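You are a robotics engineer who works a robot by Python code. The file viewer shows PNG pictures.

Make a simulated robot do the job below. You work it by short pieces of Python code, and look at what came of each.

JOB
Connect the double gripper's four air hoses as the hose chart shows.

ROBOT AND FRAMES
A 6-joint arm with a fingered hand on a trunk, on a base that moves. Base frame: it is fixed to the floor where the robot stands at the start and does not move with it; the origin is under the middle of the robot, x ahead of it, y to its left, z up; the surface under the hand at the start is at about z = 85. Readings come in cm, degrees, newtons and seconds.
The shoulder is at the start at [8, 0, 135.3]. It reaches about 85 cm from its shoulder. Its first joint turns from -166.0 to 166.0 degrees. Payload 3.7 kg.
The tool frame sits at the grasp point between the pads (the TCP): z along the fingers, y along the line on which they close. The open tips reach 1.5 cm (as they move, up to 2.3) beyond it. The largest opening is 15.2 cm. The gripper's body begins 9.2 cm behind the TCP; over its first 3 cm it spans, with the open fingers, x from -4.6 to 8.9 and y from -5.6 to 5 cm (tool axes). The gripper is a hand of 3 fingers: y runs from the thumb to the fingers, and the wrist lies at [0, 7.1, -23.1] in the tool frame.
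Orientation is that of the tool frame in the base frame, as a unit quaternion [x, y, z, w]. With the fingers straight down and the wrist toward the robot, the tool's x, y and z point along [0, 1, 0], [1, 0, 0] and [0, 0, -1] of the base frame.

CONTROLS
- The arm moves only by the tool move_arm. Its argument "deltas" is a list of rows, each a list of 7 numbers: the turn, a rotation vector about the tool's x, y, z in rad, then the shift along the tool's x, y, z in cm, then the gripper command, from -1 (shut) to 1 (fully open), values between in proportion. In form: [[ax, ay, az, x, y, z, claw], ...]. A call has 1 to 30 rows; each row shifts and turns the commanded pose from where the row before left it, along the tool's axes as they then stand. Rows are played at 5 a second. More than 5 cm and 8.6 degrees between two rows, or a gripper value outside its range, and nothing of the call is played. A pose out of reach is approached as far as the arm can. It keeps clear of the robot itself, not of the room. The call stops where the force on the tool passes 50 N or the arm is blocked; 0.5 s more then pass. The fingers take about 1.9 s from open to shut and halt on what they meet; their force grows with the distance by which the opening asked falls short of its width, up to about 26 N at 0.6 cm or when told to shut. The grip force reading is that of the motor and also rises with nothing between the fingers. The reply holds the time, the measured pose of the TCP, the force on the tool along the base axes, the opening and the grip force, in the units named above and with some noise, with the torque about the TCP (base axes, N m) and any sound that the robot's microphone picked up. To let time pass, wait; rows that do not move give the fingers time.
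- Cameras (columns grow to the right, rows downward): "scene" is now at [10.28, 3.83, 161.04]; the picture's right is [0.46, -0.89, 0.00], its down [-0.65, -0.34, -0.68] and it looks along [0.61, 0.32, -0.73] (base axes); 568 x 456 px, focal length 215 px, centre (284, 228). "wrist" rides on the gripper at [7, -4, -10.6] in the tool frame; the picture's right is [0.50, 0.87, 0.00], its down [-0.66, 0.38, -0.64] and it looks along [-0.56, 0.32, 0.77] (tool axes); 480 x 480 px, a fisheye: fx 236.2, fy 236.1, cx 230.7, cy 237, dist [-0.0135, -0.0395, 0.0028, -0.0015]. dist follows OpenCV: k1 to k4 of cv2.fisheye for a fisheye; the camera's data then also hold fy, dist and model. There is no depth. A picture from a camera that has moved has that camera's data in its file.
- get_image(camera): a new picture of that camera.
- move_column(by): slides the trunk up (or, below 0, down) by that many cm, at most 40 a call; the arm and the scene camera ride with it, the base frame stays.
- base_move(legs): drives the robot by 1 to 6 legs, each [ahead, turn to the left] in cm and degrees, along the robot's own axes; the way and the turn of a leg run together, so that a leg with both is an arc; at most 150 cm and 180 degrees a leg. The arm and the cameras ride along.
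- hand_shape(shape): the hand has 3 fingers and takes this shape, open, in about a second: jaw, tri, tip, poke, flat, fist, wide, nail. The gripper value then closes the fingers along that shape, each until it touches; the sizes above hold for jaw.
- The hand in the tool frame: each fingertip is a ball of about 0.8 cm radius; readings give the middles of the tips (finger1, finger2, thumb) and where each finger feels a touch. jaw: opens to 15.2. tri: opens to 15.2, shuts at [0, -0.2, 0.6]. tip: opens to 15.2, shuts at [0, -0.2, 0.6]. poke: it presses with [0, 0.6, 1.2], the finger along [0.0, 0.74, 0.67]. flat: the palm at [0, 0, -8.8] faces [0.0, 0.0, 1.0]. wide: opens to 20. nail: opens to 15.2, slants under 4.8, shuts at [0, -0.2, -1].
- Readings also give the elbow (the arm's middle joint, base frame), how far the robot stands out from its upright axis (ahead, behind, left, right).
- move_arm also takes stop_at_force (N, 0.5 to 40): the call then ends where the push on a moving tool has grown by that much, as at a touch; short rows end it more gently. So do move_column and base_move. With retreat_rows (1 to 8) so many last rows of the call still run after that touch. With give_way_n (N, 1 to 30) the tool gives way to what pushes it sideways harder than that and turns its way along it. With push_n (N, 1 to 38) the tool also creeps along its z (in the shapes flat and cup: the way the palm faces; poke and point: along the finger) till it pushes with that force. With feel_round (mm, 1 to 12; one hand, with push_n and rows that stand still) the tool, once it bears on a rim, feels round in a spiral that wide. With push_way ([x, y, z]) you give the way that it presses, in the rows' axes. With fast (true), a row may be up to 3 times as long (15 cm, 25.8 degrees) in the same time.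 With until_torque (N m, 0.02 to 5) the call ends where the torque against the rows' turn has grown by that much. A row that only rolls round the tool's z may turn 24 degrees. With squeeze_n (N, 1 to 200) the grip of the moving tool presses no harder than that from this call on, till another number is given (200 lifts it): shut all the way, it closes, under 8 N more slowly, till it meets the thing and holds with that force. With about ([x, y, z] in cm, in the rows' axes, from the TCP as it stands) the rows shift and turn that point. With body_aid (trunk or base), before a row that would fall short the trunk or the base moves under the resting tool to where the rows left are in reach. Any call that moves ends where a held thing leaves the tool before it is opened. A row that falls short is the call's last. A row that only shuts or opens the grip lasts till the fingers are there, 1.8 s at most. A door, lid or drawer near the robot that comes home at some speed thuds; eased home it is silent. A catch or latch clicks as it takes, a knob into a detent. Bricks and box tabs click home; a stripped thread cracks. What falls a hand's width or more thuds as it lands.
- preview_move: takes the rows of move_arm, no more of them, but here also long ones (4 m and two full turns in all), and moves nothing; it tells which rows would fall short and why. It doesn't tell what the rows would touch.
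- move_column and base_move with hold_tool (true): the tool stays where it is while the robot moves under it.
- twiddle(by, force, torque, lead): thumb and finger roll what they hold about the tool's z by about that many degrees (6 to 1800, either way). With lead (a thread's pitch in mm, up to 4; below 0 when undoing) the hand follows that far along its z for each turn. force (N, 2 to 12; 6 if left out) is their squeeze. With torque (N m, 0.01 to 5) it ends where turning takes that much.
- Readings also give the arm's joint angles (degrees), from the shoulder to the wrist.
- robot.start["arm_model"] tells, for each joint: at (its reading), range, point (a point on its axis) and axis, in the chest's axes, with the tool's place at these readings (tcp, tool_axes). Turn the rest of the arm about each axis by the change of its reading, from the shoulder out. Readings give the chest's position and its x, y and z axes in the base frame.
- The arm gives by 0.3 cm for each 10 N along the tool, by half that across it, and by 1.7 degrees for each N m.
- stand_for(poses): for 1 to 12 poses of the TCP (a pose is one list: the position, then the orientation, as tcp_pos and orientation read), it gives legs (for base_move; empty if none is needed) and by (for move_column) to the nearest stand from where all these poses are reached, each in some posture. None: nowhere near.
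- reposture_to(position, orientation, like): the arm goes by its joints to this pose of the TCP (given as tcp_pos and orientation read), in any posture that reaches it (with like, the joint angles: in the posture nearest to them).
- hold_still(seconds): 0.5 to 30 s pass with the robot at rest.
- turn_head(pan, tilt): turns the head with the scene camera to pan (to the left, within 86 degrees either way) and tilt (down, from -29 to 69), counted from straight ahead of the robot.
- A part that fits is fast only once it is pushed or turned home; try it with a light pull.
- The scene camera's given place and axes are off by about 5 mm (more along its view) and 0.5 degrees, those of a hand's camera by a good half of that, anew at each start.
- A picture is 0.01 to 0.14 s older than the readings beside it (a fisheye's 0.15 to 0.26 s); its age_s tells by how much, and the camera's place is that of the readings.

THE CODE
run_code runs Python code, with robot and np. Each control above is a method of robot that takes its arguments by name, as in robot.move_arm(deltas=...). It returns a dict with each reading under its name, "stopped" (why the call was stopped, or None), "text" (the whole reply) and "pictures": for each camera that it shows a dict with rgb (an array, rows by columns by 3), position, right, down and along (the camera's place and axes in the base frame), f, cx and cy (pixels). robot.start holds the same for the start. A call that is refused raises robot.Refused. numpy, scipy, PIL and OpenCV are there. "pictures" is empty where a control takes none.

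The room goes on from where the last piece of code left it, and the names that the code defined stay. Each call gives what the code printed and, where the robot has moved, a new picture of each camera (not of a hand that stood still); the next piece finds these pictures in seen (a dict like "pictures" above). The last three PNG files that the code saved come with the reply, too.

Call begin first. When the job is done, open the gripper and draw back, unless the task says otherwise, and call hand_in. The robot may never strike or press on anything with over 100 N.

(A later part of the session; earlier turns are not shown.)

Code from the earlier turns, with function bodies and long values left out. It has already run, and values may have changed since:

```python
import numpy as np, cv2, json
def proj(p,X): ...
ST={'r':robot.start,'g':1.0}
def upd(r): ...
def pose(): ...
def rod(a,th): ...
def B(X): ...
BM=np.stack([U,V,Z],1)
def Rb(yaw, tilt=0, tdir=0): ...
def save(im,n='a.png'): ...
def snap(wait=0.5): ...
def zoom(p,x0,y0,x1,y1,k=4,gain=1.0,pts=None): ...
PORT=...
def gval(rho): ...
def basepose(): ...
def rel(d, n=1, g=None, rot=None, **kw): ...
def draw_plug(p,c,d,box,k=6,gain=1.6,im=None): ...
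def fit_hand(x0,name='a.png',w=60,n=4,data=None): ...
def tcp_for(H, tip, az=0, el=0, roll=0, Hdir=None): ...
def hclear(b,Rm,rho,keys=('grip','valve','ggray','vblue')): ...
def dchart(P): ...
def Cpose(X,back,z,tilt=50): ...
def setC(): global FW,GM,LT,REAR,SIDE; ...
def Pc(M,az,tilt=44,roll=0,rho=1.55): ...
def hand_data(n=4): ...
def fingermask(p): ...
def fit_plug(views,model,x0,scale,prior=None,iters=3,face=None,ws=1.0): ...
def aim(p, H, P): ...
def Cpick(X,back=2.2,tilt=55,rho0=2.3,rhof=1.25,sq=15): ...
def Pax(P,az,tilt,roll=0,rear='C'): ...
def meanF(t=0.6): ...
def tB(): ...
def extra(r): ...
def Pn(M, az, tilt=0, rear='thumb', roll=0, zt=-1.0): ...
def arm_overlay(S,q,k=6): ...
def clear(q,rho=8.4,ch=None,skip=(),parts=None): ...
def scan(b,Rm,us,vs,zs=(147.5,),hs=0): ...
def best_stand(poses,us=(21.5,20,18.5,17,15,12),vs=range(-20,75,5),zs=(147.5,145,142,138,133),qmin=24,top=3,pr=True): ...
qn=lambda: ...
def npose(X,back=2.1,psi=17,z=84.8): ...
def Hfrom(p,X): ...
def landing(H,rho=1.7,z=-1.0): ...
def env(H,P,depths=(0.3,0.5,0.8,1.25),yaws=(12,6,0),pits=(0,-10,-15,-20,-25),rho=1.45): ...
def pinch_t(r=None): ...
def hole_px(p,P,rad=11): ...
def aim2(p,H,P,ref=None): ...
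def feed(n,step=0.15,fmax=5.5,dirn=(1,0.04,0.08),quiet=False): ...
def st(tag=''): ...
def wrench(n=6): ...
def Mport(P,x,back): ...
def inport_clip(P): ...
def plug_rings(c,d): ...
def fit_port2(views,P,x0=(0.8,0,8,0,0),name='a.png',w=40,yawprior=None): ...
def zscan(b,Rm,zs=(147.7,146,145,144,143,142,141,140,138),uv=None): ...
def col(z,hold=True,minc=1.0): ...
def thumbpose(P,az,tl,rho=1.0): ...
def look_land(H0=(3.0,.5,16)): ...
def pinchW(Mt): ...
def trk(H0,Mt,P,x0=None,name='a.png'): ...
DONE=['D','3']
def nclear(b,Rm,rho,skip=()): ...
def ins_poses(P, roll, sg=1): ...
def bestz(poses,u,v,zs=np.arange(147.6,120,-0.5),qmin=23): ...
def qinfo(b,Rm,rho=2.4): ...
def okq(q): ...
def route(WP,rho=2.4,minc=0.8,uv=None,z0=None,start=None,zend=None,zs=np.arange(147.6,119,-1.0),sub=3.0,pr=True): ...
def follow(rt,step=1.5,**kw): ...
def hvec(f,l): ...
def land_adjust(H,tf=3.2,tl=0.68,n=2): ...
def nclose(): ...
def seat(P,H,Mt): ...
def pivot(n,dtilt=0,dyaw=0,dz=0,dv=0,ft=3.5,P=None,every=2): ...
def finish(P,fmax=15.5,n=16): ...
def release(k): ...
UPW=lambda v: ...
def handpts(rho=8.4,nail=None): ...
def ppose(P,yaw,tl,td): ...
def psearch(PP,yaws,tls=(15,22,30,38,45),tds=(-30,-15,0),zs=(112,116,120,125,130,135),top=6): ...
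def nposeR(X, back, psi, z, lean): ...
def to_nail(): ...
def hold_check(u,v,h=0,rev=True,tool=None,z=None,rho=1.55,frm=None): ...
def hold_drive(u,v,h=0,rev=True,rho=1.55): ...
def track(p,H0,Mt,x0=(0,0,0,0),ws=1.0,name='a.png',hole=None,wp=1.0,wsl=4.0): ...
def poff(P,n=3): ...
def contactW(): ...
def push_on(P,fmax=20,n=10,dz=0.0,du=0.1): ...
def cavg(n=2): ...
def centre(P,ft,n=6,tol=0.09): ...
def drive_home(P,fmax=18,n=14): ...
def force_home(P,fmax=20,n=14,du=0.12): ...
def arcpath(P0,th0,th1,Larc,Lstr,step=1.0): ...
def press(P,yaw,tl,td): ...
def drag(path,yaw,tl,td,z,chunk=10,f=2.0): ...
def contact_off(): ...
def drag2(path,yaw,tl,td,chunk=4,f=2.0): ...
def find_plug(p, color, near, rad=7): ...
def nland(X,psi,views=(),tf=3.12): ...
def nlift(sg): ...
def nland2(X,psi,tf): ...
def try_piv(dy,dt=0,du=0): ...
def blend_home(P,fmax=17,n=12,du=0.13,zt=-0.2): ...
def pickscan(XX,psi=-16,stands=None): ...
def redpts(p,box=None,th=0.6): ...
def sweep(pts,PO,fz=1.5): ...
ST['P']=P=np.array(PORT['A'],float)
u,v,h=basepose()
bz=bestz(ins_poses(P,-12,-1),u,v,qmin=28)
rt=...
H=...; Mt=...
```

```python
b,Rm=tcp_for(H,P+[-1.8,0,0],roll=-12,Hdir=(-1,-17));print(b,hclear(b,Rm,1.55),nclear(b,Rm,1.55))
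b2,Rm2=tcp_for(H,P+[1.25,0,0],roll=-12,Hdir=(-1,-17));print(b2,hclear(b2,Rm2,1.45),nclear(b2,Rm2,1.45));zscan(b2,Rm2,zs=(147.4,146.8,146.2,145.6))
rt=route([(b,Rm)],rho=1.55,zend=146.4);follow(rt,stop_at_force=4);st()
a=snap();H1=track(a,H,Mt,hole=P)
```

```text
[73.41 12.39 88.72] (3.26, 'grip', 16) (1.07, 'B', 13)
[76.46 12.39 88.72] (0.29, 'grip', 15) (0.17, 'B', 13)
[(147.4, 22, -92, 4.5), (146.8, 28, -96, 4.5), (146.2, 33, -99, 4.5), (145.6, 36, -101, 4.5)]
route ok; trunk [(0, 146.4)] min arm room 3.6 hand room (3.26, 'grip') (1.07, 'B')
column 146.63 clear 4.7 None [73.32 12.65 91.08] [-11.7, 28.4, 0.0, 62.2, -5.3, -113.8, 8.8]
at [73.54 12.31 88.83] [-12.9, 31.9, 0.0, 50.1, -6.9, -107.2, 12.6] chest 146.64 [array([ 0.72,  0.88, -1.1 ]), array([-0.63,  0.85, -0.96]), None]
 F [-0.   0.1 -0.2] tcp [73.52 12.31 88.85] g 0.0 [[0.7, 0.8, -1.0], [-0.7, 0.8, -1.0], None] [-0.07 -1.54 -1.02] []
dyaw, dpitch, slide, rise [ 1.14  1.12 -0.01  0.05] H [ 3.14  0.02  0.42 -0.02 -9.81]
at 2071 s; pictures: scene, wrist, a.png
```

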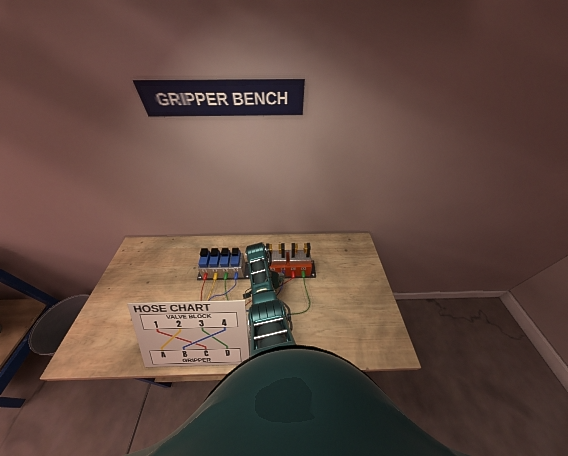

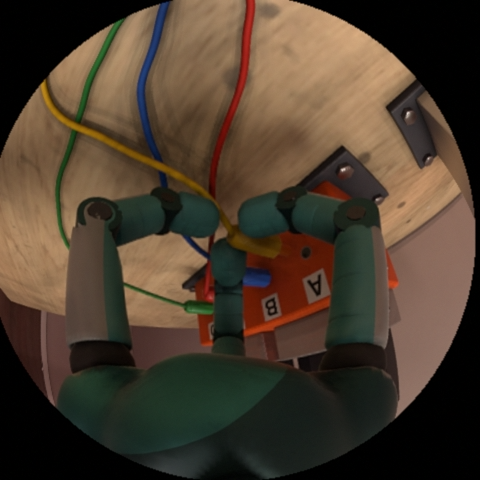

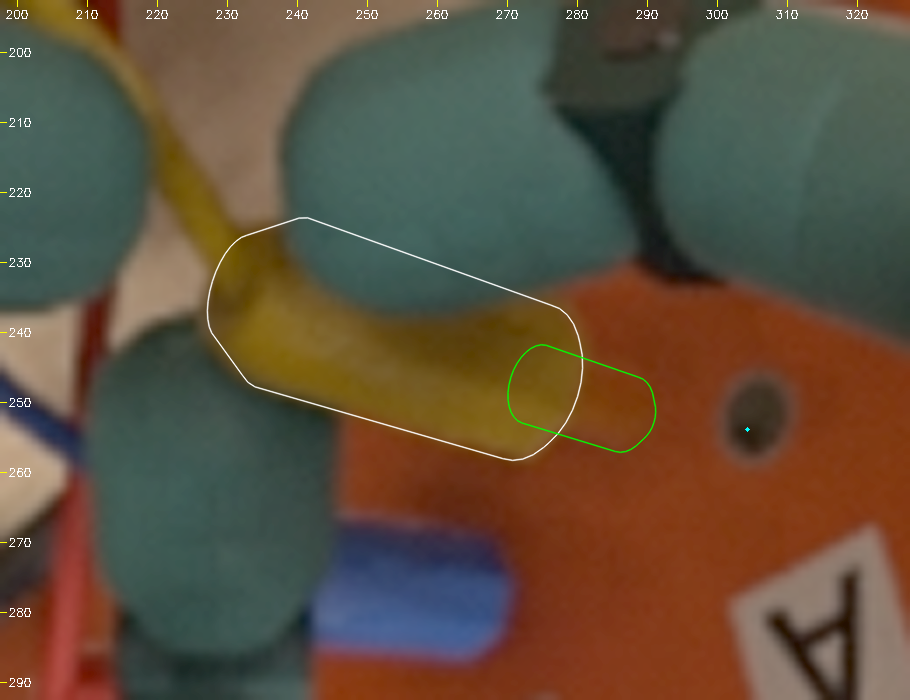

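```python
H=0.5*(H+H1)
seat(P,H,Mt)
print(poff(P),cavg()[1]-P)
```

```text
dyaw, dpitch, slide, rise [ 0.77  0.29 -0.01  0.01] H [  3.13   0.03   0.4    0.19 -10.08]
tip [77.54 12.75 90.21] dir [2.28 6.27] hole [79.35 12.84 90.  ] (array([305.64, 252.26]), np.int64(77)) offset [ 1.81  0.08 -0.21]
dyaw, dpitch, slide, rise [-0.39  1.02  0.    0.01] H [ 3.15 -0.02  0.42 -0.97 -9.35]
tip [78.6  12.89 89.93] dir [1.37 7.33] hole [79.35 12.83 89.96] (array([294.97, 255.31]), np.int64(88)) offset [ 0.75 -0.06  0.03]
 F [-0.  -0.2  0. ] tcp [75.08 12.57 88.5 ] g 0.1 [[0.6, 0.8, -1.0], [-0.7, 0.8, -1.0], None] [-0.07 -1.54 -1.02] []
0.15 F [0.7 0.4 0. ] M [-0.02  0.04 -0.01] u 75.11 [[0.7, 0.8, -1.0], [-0.7, 0.9, -1.0], None] []
0.30 F [-0.3 -0.4 -0.2] M [ 0.01 -0.01  0.01] u 75.28 [[0.7, 0.7, -1.0], [-0.7, 0.8, -1.0], None] []
0.45 F [-1.4 -0.7 -0. ] M [ 0.03 -0.02  0.01] u 75.45 [[0.7, 0.7, -1.0], [-0.7, 0.8, -1.0], None] []
0.60 F [-2.6 -0.6 -0.5] M [-0.01 -0.02 -0.01] u 75.65 [[0.7, 0.7, -1.1], [-0.7, 0.8, -1.0], None] []
force
   in hand yaw -0.5 pitch -7.0 slide -0.04 rise 0.00 | depth 0.30 dv 0.24 dz 0.14 | plug yaw 2.2 pitch 9.5 | room 1.05
[-3.2   0.03 -0.22] [-3.24  0.05 -0.19]
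at 2081 s; pictures: scene, wrist, a.png
```

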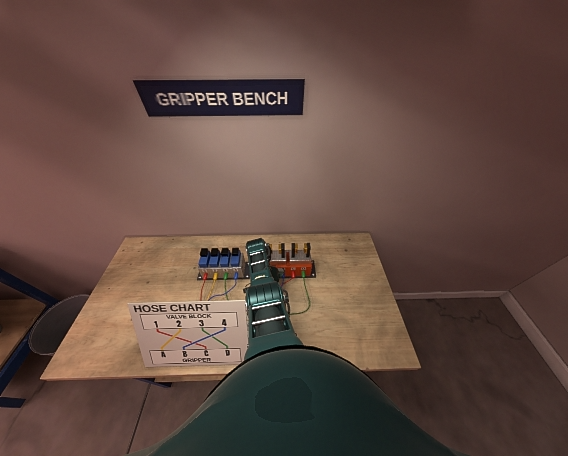

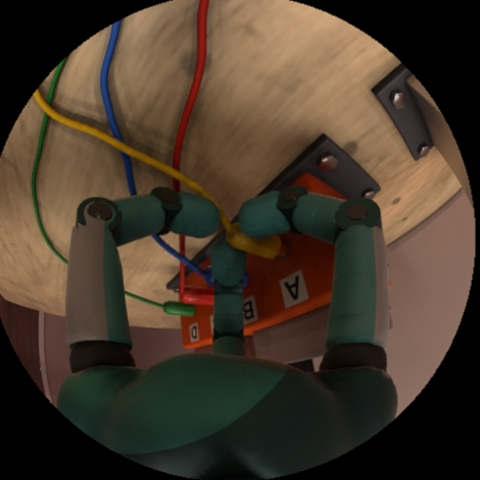

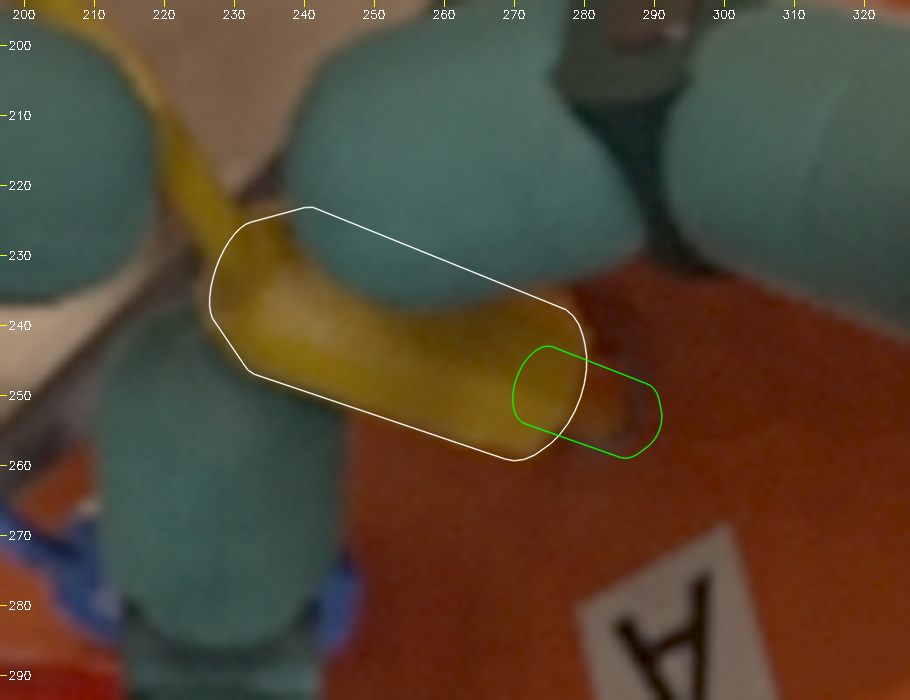

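```python
pivot(2,dtilt=1.5,dz=0.09,ft=3.0)
print(cavg()[1]-P,hclear(B(pose()[0]),pose()[1].as_matrix(),1.4))
r=rel([0,0,0],4,g=gval(1.15),squeeze_n=12);print(extra(r));st('tight');print(cavg()[1]-P)
ok=blend_home(P,fmax=17.5,zt=-0.15,n=16)
ST['trk']=trk(H,Mt,P)
```

```text
0[] F [-2.5 -0.3 -0. ] tcp [75.64 12.53 88.56] g 0.1 [[0.8, 0.7, -1.1], [-0.8, 0.8, -1.0], None] [ 0.04 -1.48 -1.01] []
1[] F [-3.2 -0.4 -0.2] tcp [75.75 12.42 88.78] g 0.2 [[0.7, 0.6, -1.0], [-0.7, 0.8, -1.0], None] [ 0.04 -1.48 -1.01] []
   in hand yaw 0.8 pitch -10.0 slide -0.11 rise -0.02 | depth 0.30 dv 0.23 dz 0.25 | plug yaw 3.3 pitch 9.4 | room 1.20
[-12.9, 35.0, 0.0, 44.0, -7.5, -101.3, 12.9] (4.2, 'chart', 'fore') neighbour (0.26, 'B', 13)
[-3.23 -0.01 -0.1 ] (1.26, 'grip', 15)
[]
tight F [-2.7 -0.3 -0.2] tcp [75.64 12.56 88.85] g 0.1 [[0.7, 0.7, -0.8], [-0.7, 0.8, -0.8], None] [-0.01 -1.42 -0.82] []
[-3.28  0.1  -0.2 ]
b 0 F [-3.  -0.5  0. ] contact [-3.29  0.02 -0.4 ] []
b 1 F [-3.4  0.  -0.9] contact [-3.26  0.01 -0.35] []
b 2 F [-3.7  0.  -1.4] contact [-2.99 -0.08 -0.33] []
b 3 F [-3.9  0.  -1.5] contact [-2.95 -0.11 -0.31] []
b 4 F [-5.7 -0.7 -1.9] contact [-2.85  0.07 -0.33] []
b 5 F [-6.7 -0.1 -2.4] contact [-2.88 -0.07 -0.3 ] []
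b 6 F [-8.  -0.6 -2.3] contact [-2.85 -0.03 -0.21] []
b 7 F [-9.8 -1.  -2.7] contact [-2.81  0.11 -0.15] []
b 8 F [-10.7   0.3  -2.7] contact [-2.72 -0.02 -0.15] []
b 9 F [-12.2  -0.6  -2.1] contact [-2.69 -0.01 -0.22] []
b 10 F [-12.5   0.2  -1.9] contact [-2.63 -0.09 -0.34] []
b 11 F [-9.7  0.3 -2.3] contact [-2.32  0.04 -0.12] ['heard: snap']
SNAP
   in hand yaw 0.1 pitch -14.9 slide -0.14 rise 0.03 | depth 1.23 dv 0.19 dz 0.15 | plug yaw 1.7 pitch 4.2 | room 0.29
at 2109 s; pictures: scene, wrist, a.png
```

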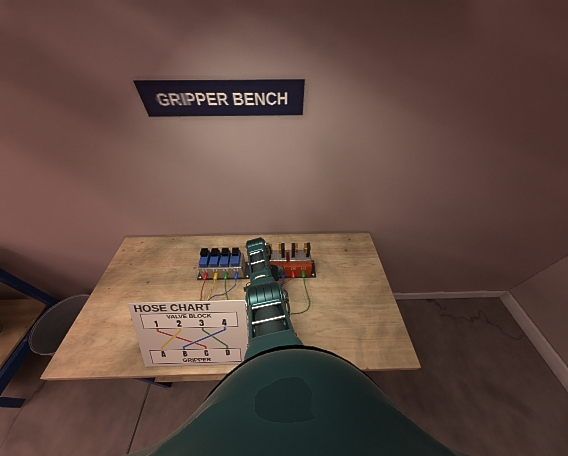

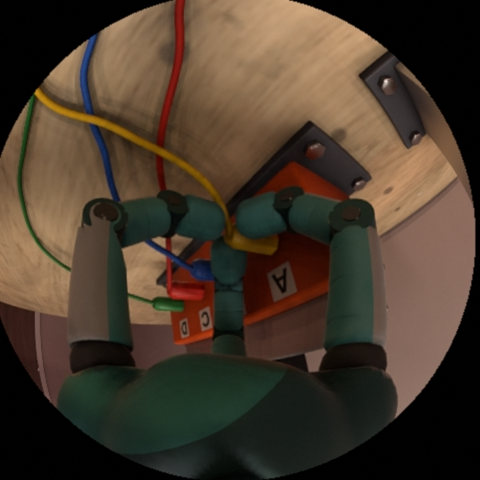

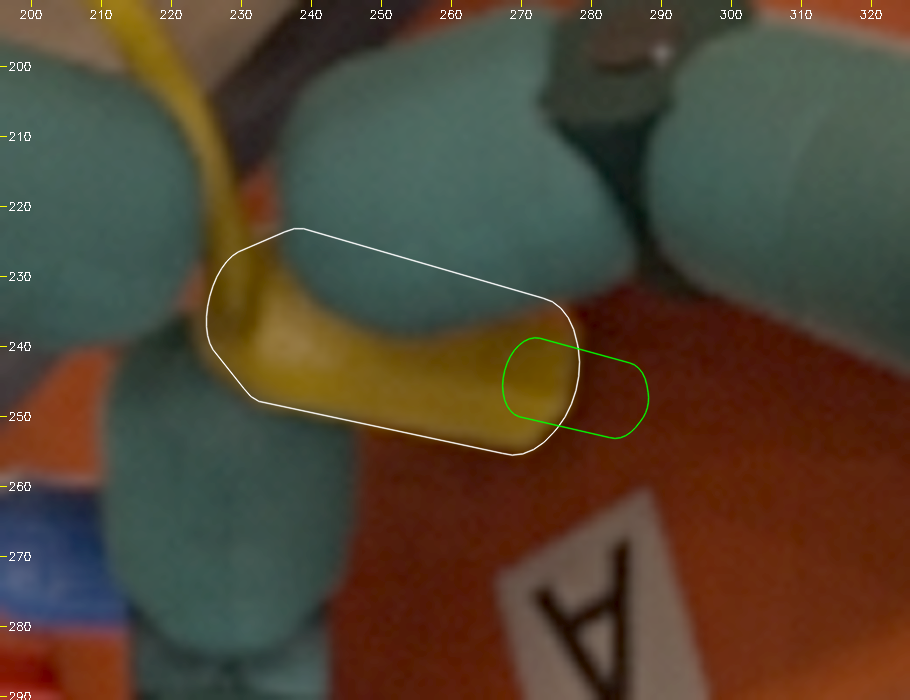

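```python
release('A')
print(DONE)
```

```text
0 F [-8.5  0.7 -2.3] tcp [76.63 12.47 88.95] g 0.1 [[0.5, 0.8, -0.8], [-0.6, 0.7, -0.8], None] [-0.06 -1.2  -0.95] []
1 F [-7.   0.6 -2.8] tcp [76.62 12.48 88.97] g 0.1 [[0.6, 0.7, -0.8], [-0.6, 0.7, -0.8], None] [ 0.03 -1.18 -1.08] []
2 F [-2.9  0.8 -3.1] tcp [76.66 12.56 88.97] g 0.0 [[0.7, 0.7, -0.8], [-0.6, 0.7, -0.8], None] [-0.07 -1.15 -0.94] []
3 F [-2.6  1.  -4.9] tcp [76.66 12.57 89.02] g 0.0 [[0.6, 0.7, -0.8], [-0.7, 0.7, -0.8], None] [ 0.   -1.26 -1.09] []
4 F [ 1.4  0.2 -3.4] tcp [76.65 12.57 89.02] g 0.1 [[0.6, 0.7, -0.8], [-0.6, 0.7, -0.8], None] [ 0.04 -1.2  -1.01] []
5 F [ 3.6  0.2 -3.4] tcp [76.68 12.55 89.06] g 0.0 [[0.7, 0.7, -0.8], [-0.5, 0.8, -0.8], None] [ 0.04 -1.2  -1.01] []
open F [ 2.1  0.  -0.7] tcp [76.44 12.54 89.11] g 0.0 [[0.7, 0.8, -1.1], [-0.7, 0.8, -1.1], None] [-0.04 -1.9  -1.07] []
up F [-0.2 -0.2 -0.2] tcp [75.22 13.18 91.81] g 0.0 [None, None, None] [-0.02 -2.4  -1.  ] []
[-13.7, 32.0, 0.0, 56.6, -7.6, -110.9, 12.5]
['D', '3', '4', '2', '1', 'C', 'B', 'A']
at 2123 s; pictures: scene, wrist, a.png
```

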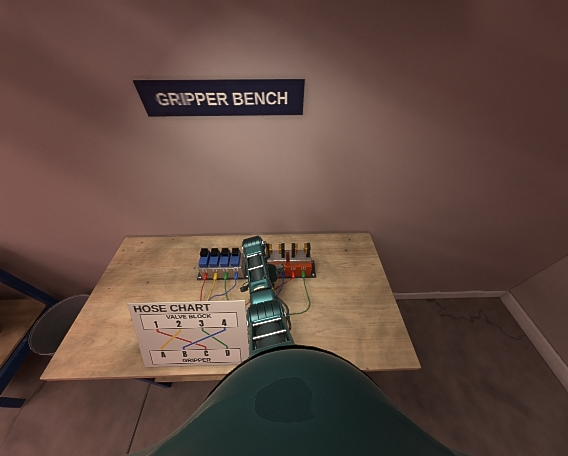

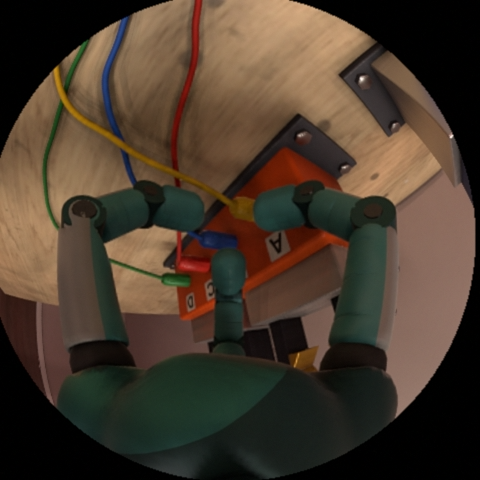

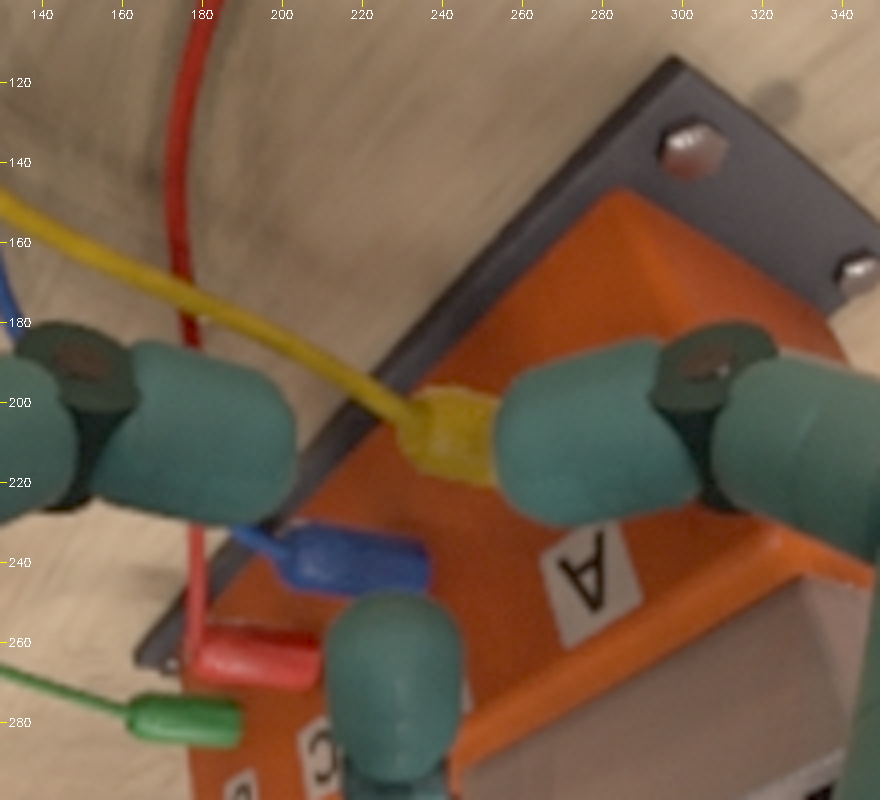

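```python
rt=route([([74.5,10,95],Rb(0,31,0)),([75,2,99],Rb(0,40,0)),([76,-8,97],Rb(0,34,0))],rho=2.4,zend=147.4)
if rt: follow(rt)
aG=snap()
def flush(a,keys,name):
    ims=[]
    for k in keys:
        P=np.array(PORT[k],float);d=BM@np.array([1.,0,0])
        m=lambda x:(BM@(P+[x[0],x[1],x[2]]),d)
        try:
            x=fit_plug([a],m,[0,0,0],[.1,.1,.1],prior=lambda x:np.repeat([x[1]*0.5,x[2]*3.0],30),ws=0.0);print(k,'shoulder offset u,v,z',np.round(x,2))
        except Exception as e: print(k,e)
        c=BM@P;uv=proj(a,c-1.5*d)[0].astype(int);bx=(max(uv[0]-30,0),max(uv[1]-30,0),max(uv[0]-30,0)+60,max(uv[1]-30,0)+60)
        im=draw_plug(a,c,d,bx,5,im=zoom(a,*bx,5,1.4));ims.append(cv2.resize(im,(300,300)))
    save(np.hstack(ims),name)
flush(aG,'ABCD','a.png')
```

```text
route ok; trunk [(8, 147.4)] min arm room 4.5 hand room (1.54, 'grip') (2.29, 'A')
column 147.28 clear 9.5 None [75.86 -5.42 97.48] [17.6, 22.3, 0.0, 82.8, -1.4, -109.2, -19.9]
at [75.82 -8.11 96.95] [20.1, 25.2, 0.0, 77.4, -2.6, -108.4, -22.3] chest 147.18 [None, None, None]
numpy/_core/fromnumeric.py:3860: RuntimeWarning: Mean of empty slice.
  return _methods._mean(a, axis=axis, dtype=dtype,
numpy/_core/_methods.py:136: RuntimeWarning: invalid value encountered in divide
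  ret = um.true_divide(
A Residuals are not finite in the initial point.
B shoulder offset u,v,z [ 0.15  0.33 -0.  ]
C shoulder offset u,v,z [-0.03  0.21  0.01]
D shoulder offset u,v,z [0.03 0.16 0.04]
at 2129 s; pictures: scene, wrist, a.png
```

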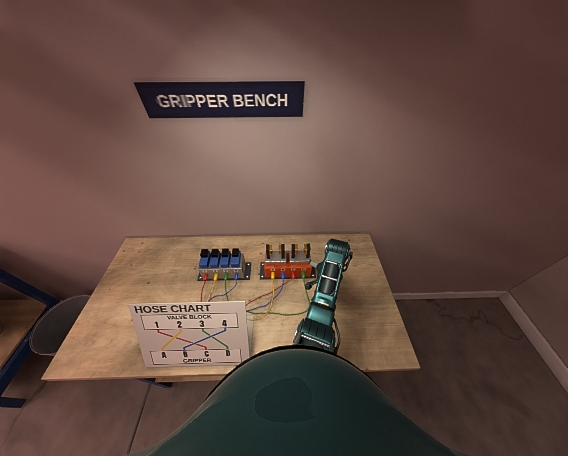

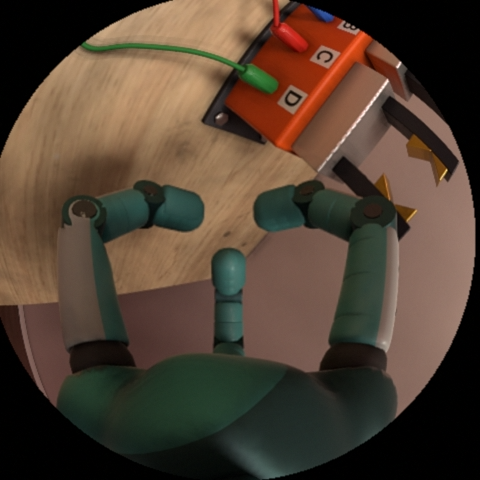

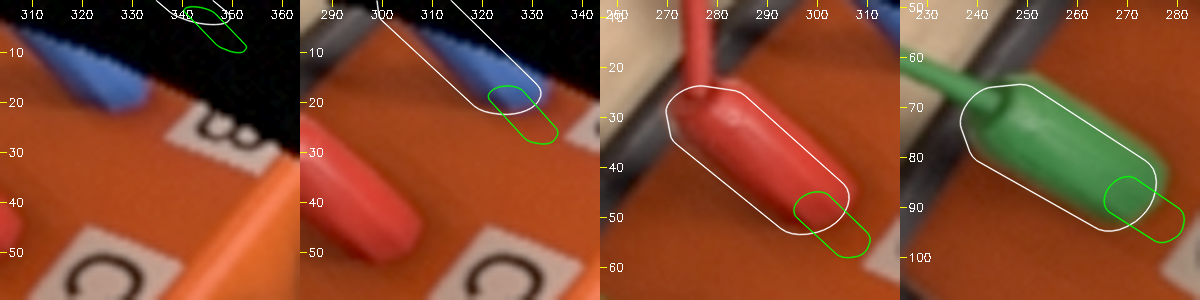

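```python
rt=route([([75,2,98],Rb(0,37,0))],rho=2.4)
if rt: follow(rt)
aG2=snap();flush(aG2,'ABCD','a.png')
rt=route([([77,12,102],Rb(0,46,0)),([79,24,102],Rb(0,44,0)),([78.5,27,101],Rb(0,42,0))],rho=2.4,minc=1.5)
if rt:
    follow(rt);aV=snap();flush(aV,'1234','b.png')
```

```text
route ok; trunk [] min arm room 9.5 hand room (3.52, 'ggray') (6.72, 'D')
at [75.12  1.95 98.02] [7.6, 17.2, 0.0, 91.8, -0.5, -112.0, -9.2] chest 147.18 [None, None, None]
A shoulder offset u,v,z [0.15 0.1  0.03]
B shoulder offset u,v,z [0.03 0.15 0.05]
C shoulder offset u,v,z [-0.04  0.13  0.01]
D shoulder offset u,v,z [0.07 0.16 0.02]
route ok; trunk [] min arm room 3.8 hand room (2.41, 'gjaw') (7.2, 'C')
at [ 78.39  27.17 101.23] [-26.9, 26.6, 0.0, 81.6, -1.1, -106.2, 25.5] chest 147.19 [None, None, None]
1 Residuals are not finite in the initial point.
2 shoulder offset u,v,z [0.07 0.15 0.01]
3 shoulder offset u,v,z [0.08 0.17 0.  ]
4 shoulder offset u,v,z [0.07 0.18 0.01]
at 2137 s; pictures: scene, wrist, a.png, b.png
```

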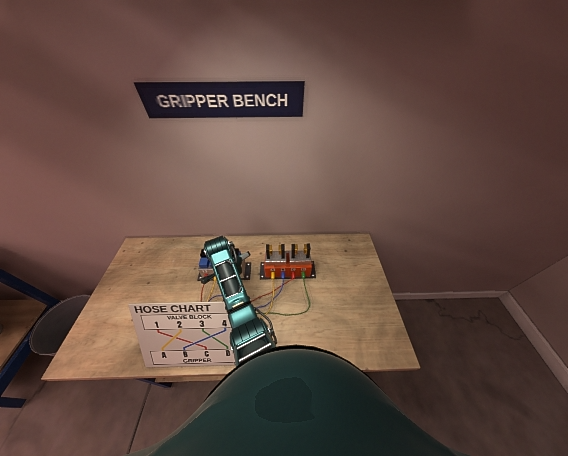

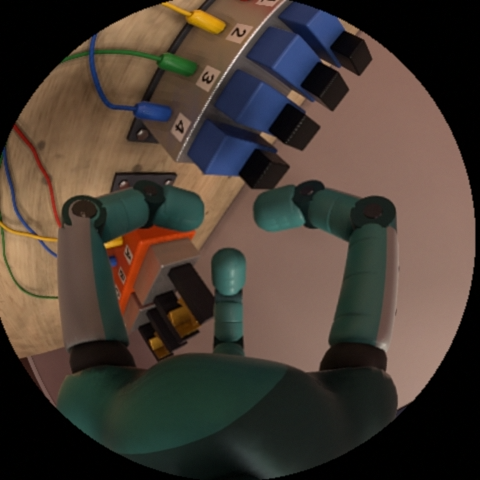

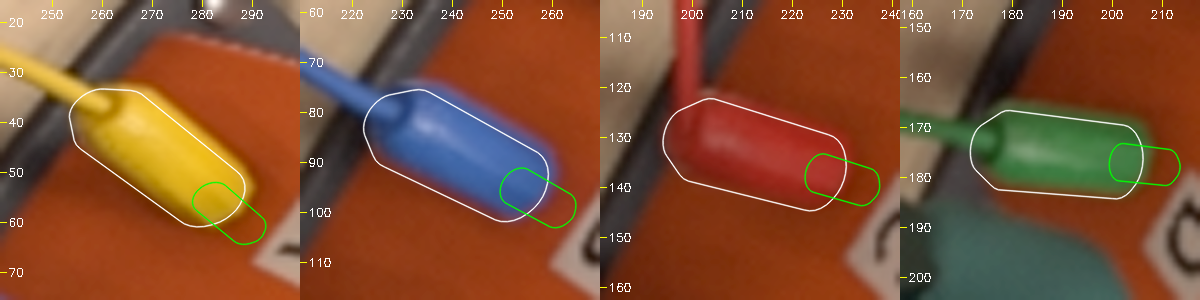

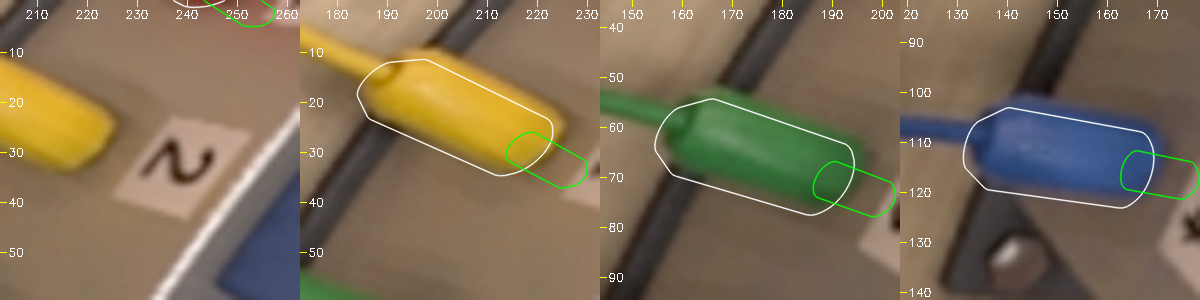

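```python
rt=route([([78.5,34,102],Rb(0,44,0))],rho=2.4,minc=1.5)
if rt:
    follow(rt);aV2=snap();flush(aV2,'1234','a.png')
rt=route([([79,24,109],Rb(0,58,0)),([78,5,117],Rb(0,70,0)),([72,-14,118],Rb(0,74,0))],rho=2.4,minc=1.5)
if rt:
    follow(rt)
    rel([0,0,0],10,g=1.0,squeeze_n=200);st('open');print(ST['r']['opening'],clear(qn(),8.4)[0])
s=robot.get_image(camera='scene')['pictures']['scene']
save(zoom(s,115,220,345,380,5,1.3),'b.png')
```

```text
route ok; trunk [] min arm room 5.0 hand room (4.27, 'vblack') (7.99, '4')
at [ 78.4   33.86 101.92] [-34.4, 31.5, 0.0, 73.7, -2.0, -101.7, 31.9] chest 147.19 [None, None, None]
1 shoulder offset u,v,z [-0.07  0.07  0.01]
2 shoulder offset u,v,z [-0.11  0.14  0.01]
3 shoulder offset u,v,z [-0.07  0.15  0.  ]
4 shoulder offset u,v,z [-0.07  0.16 -0.  ]
route ok; trunk [] min arm room 4.9 hand room (4.73, 'vblack') (8.44, '3')
at [ 72.06 -14.01 117.95] [41.5, 14.2, 0.0, 121.6, 23.5, -108.1, -30.0] chest 147.19 [None, None, None]
open F [-0.3 -0.1  0.2] tcp [ 72.06 -14.   117.95] g 0.0 [None, None, None] [ 0.   -8.4   0.59] []
15.2 (16.5, 'gjaw', 'tip')
at 2153 s; pictures: scene, wrist, a.png, b.png
```

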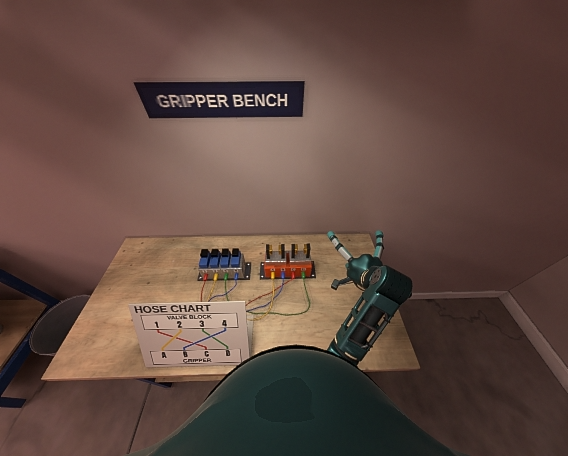

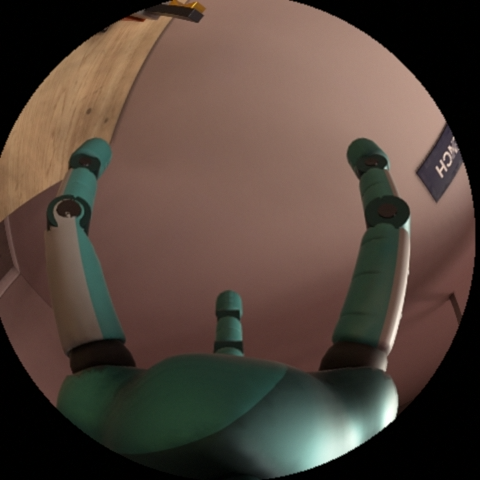

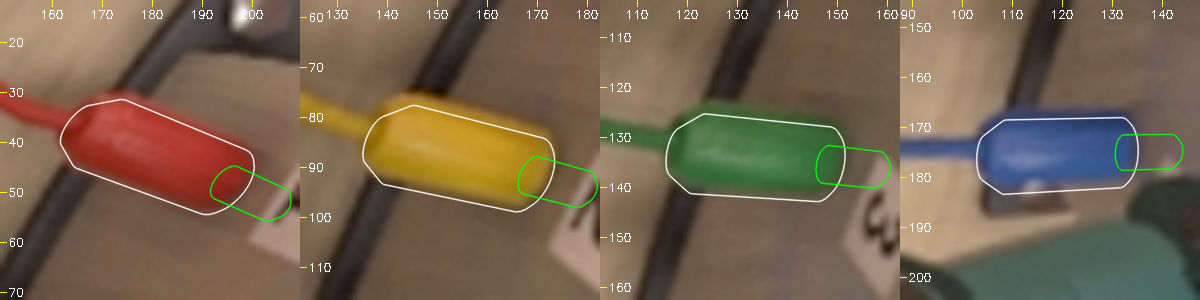

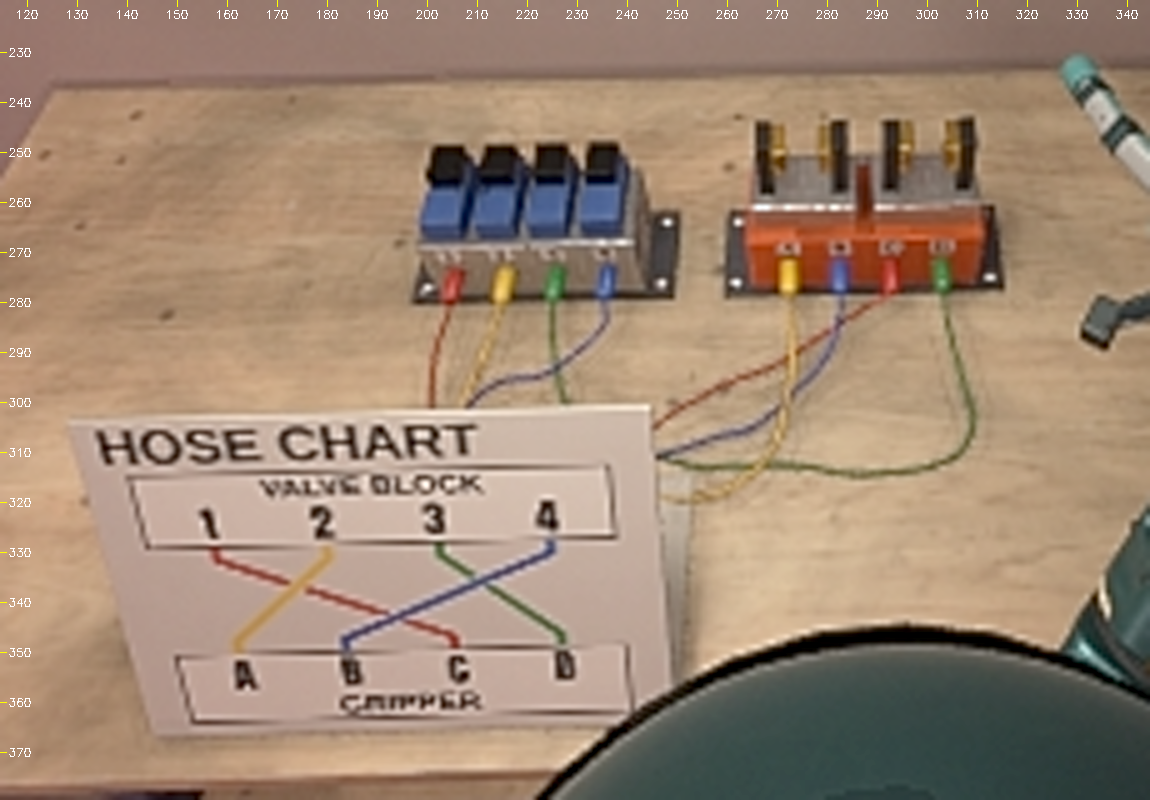

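```python
r=upd(robot.base_move(legs=[[-10,0]]));print(r['stopped'],np.round(basepose(),1))
r=upd(robot.hold_still(seconds=3));print(extra(r),r['opening'],np.round(B(pose()[0]),1),clear(qn(),8.4)[0])
s=robot.get_image(camera='scene')['pictures']['scene']
save(zoom(s,125,210,345,360,5,1.3),'b.png')
```

```text
None [ 9.9  8.7 -1.6]
[] 15.2 [ 62.  -13.9 118.1] (24.0, 'table', 'tip')
at 2157 s; pictures: scene, wrist, b.png
```

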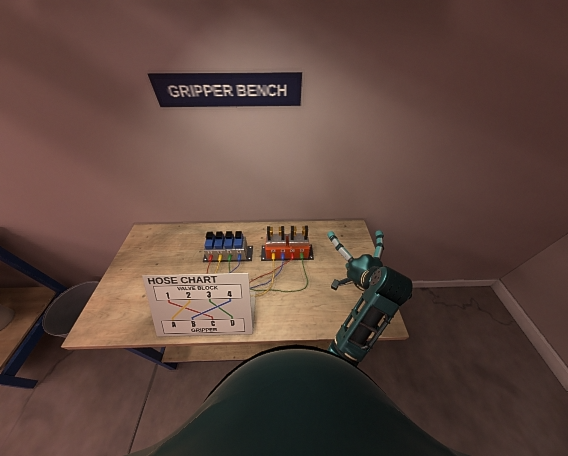

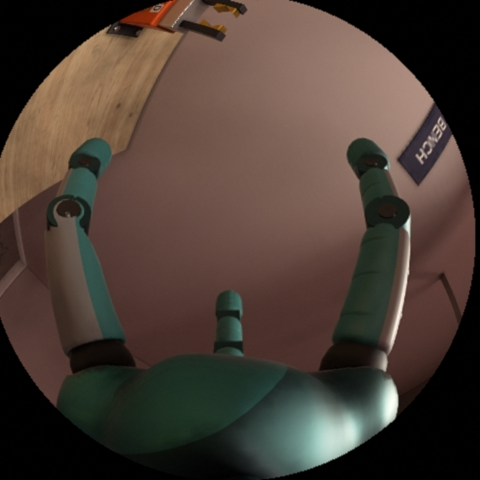

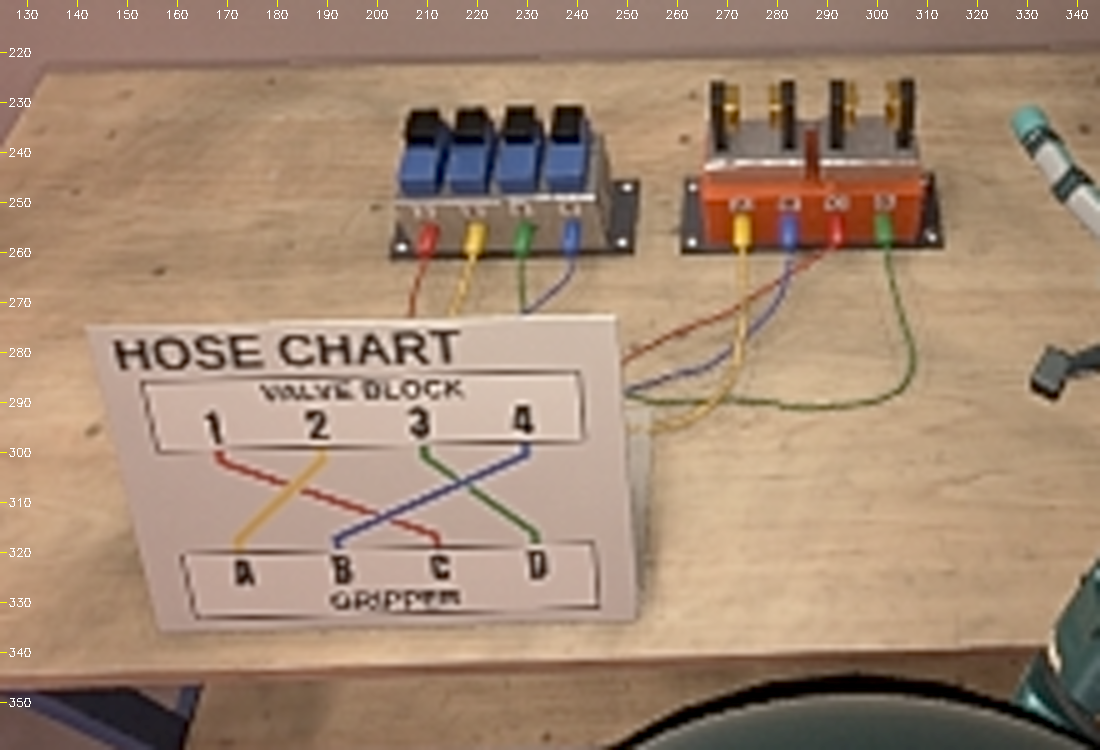

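Request:
hand_in()

```text
Handed in.
```

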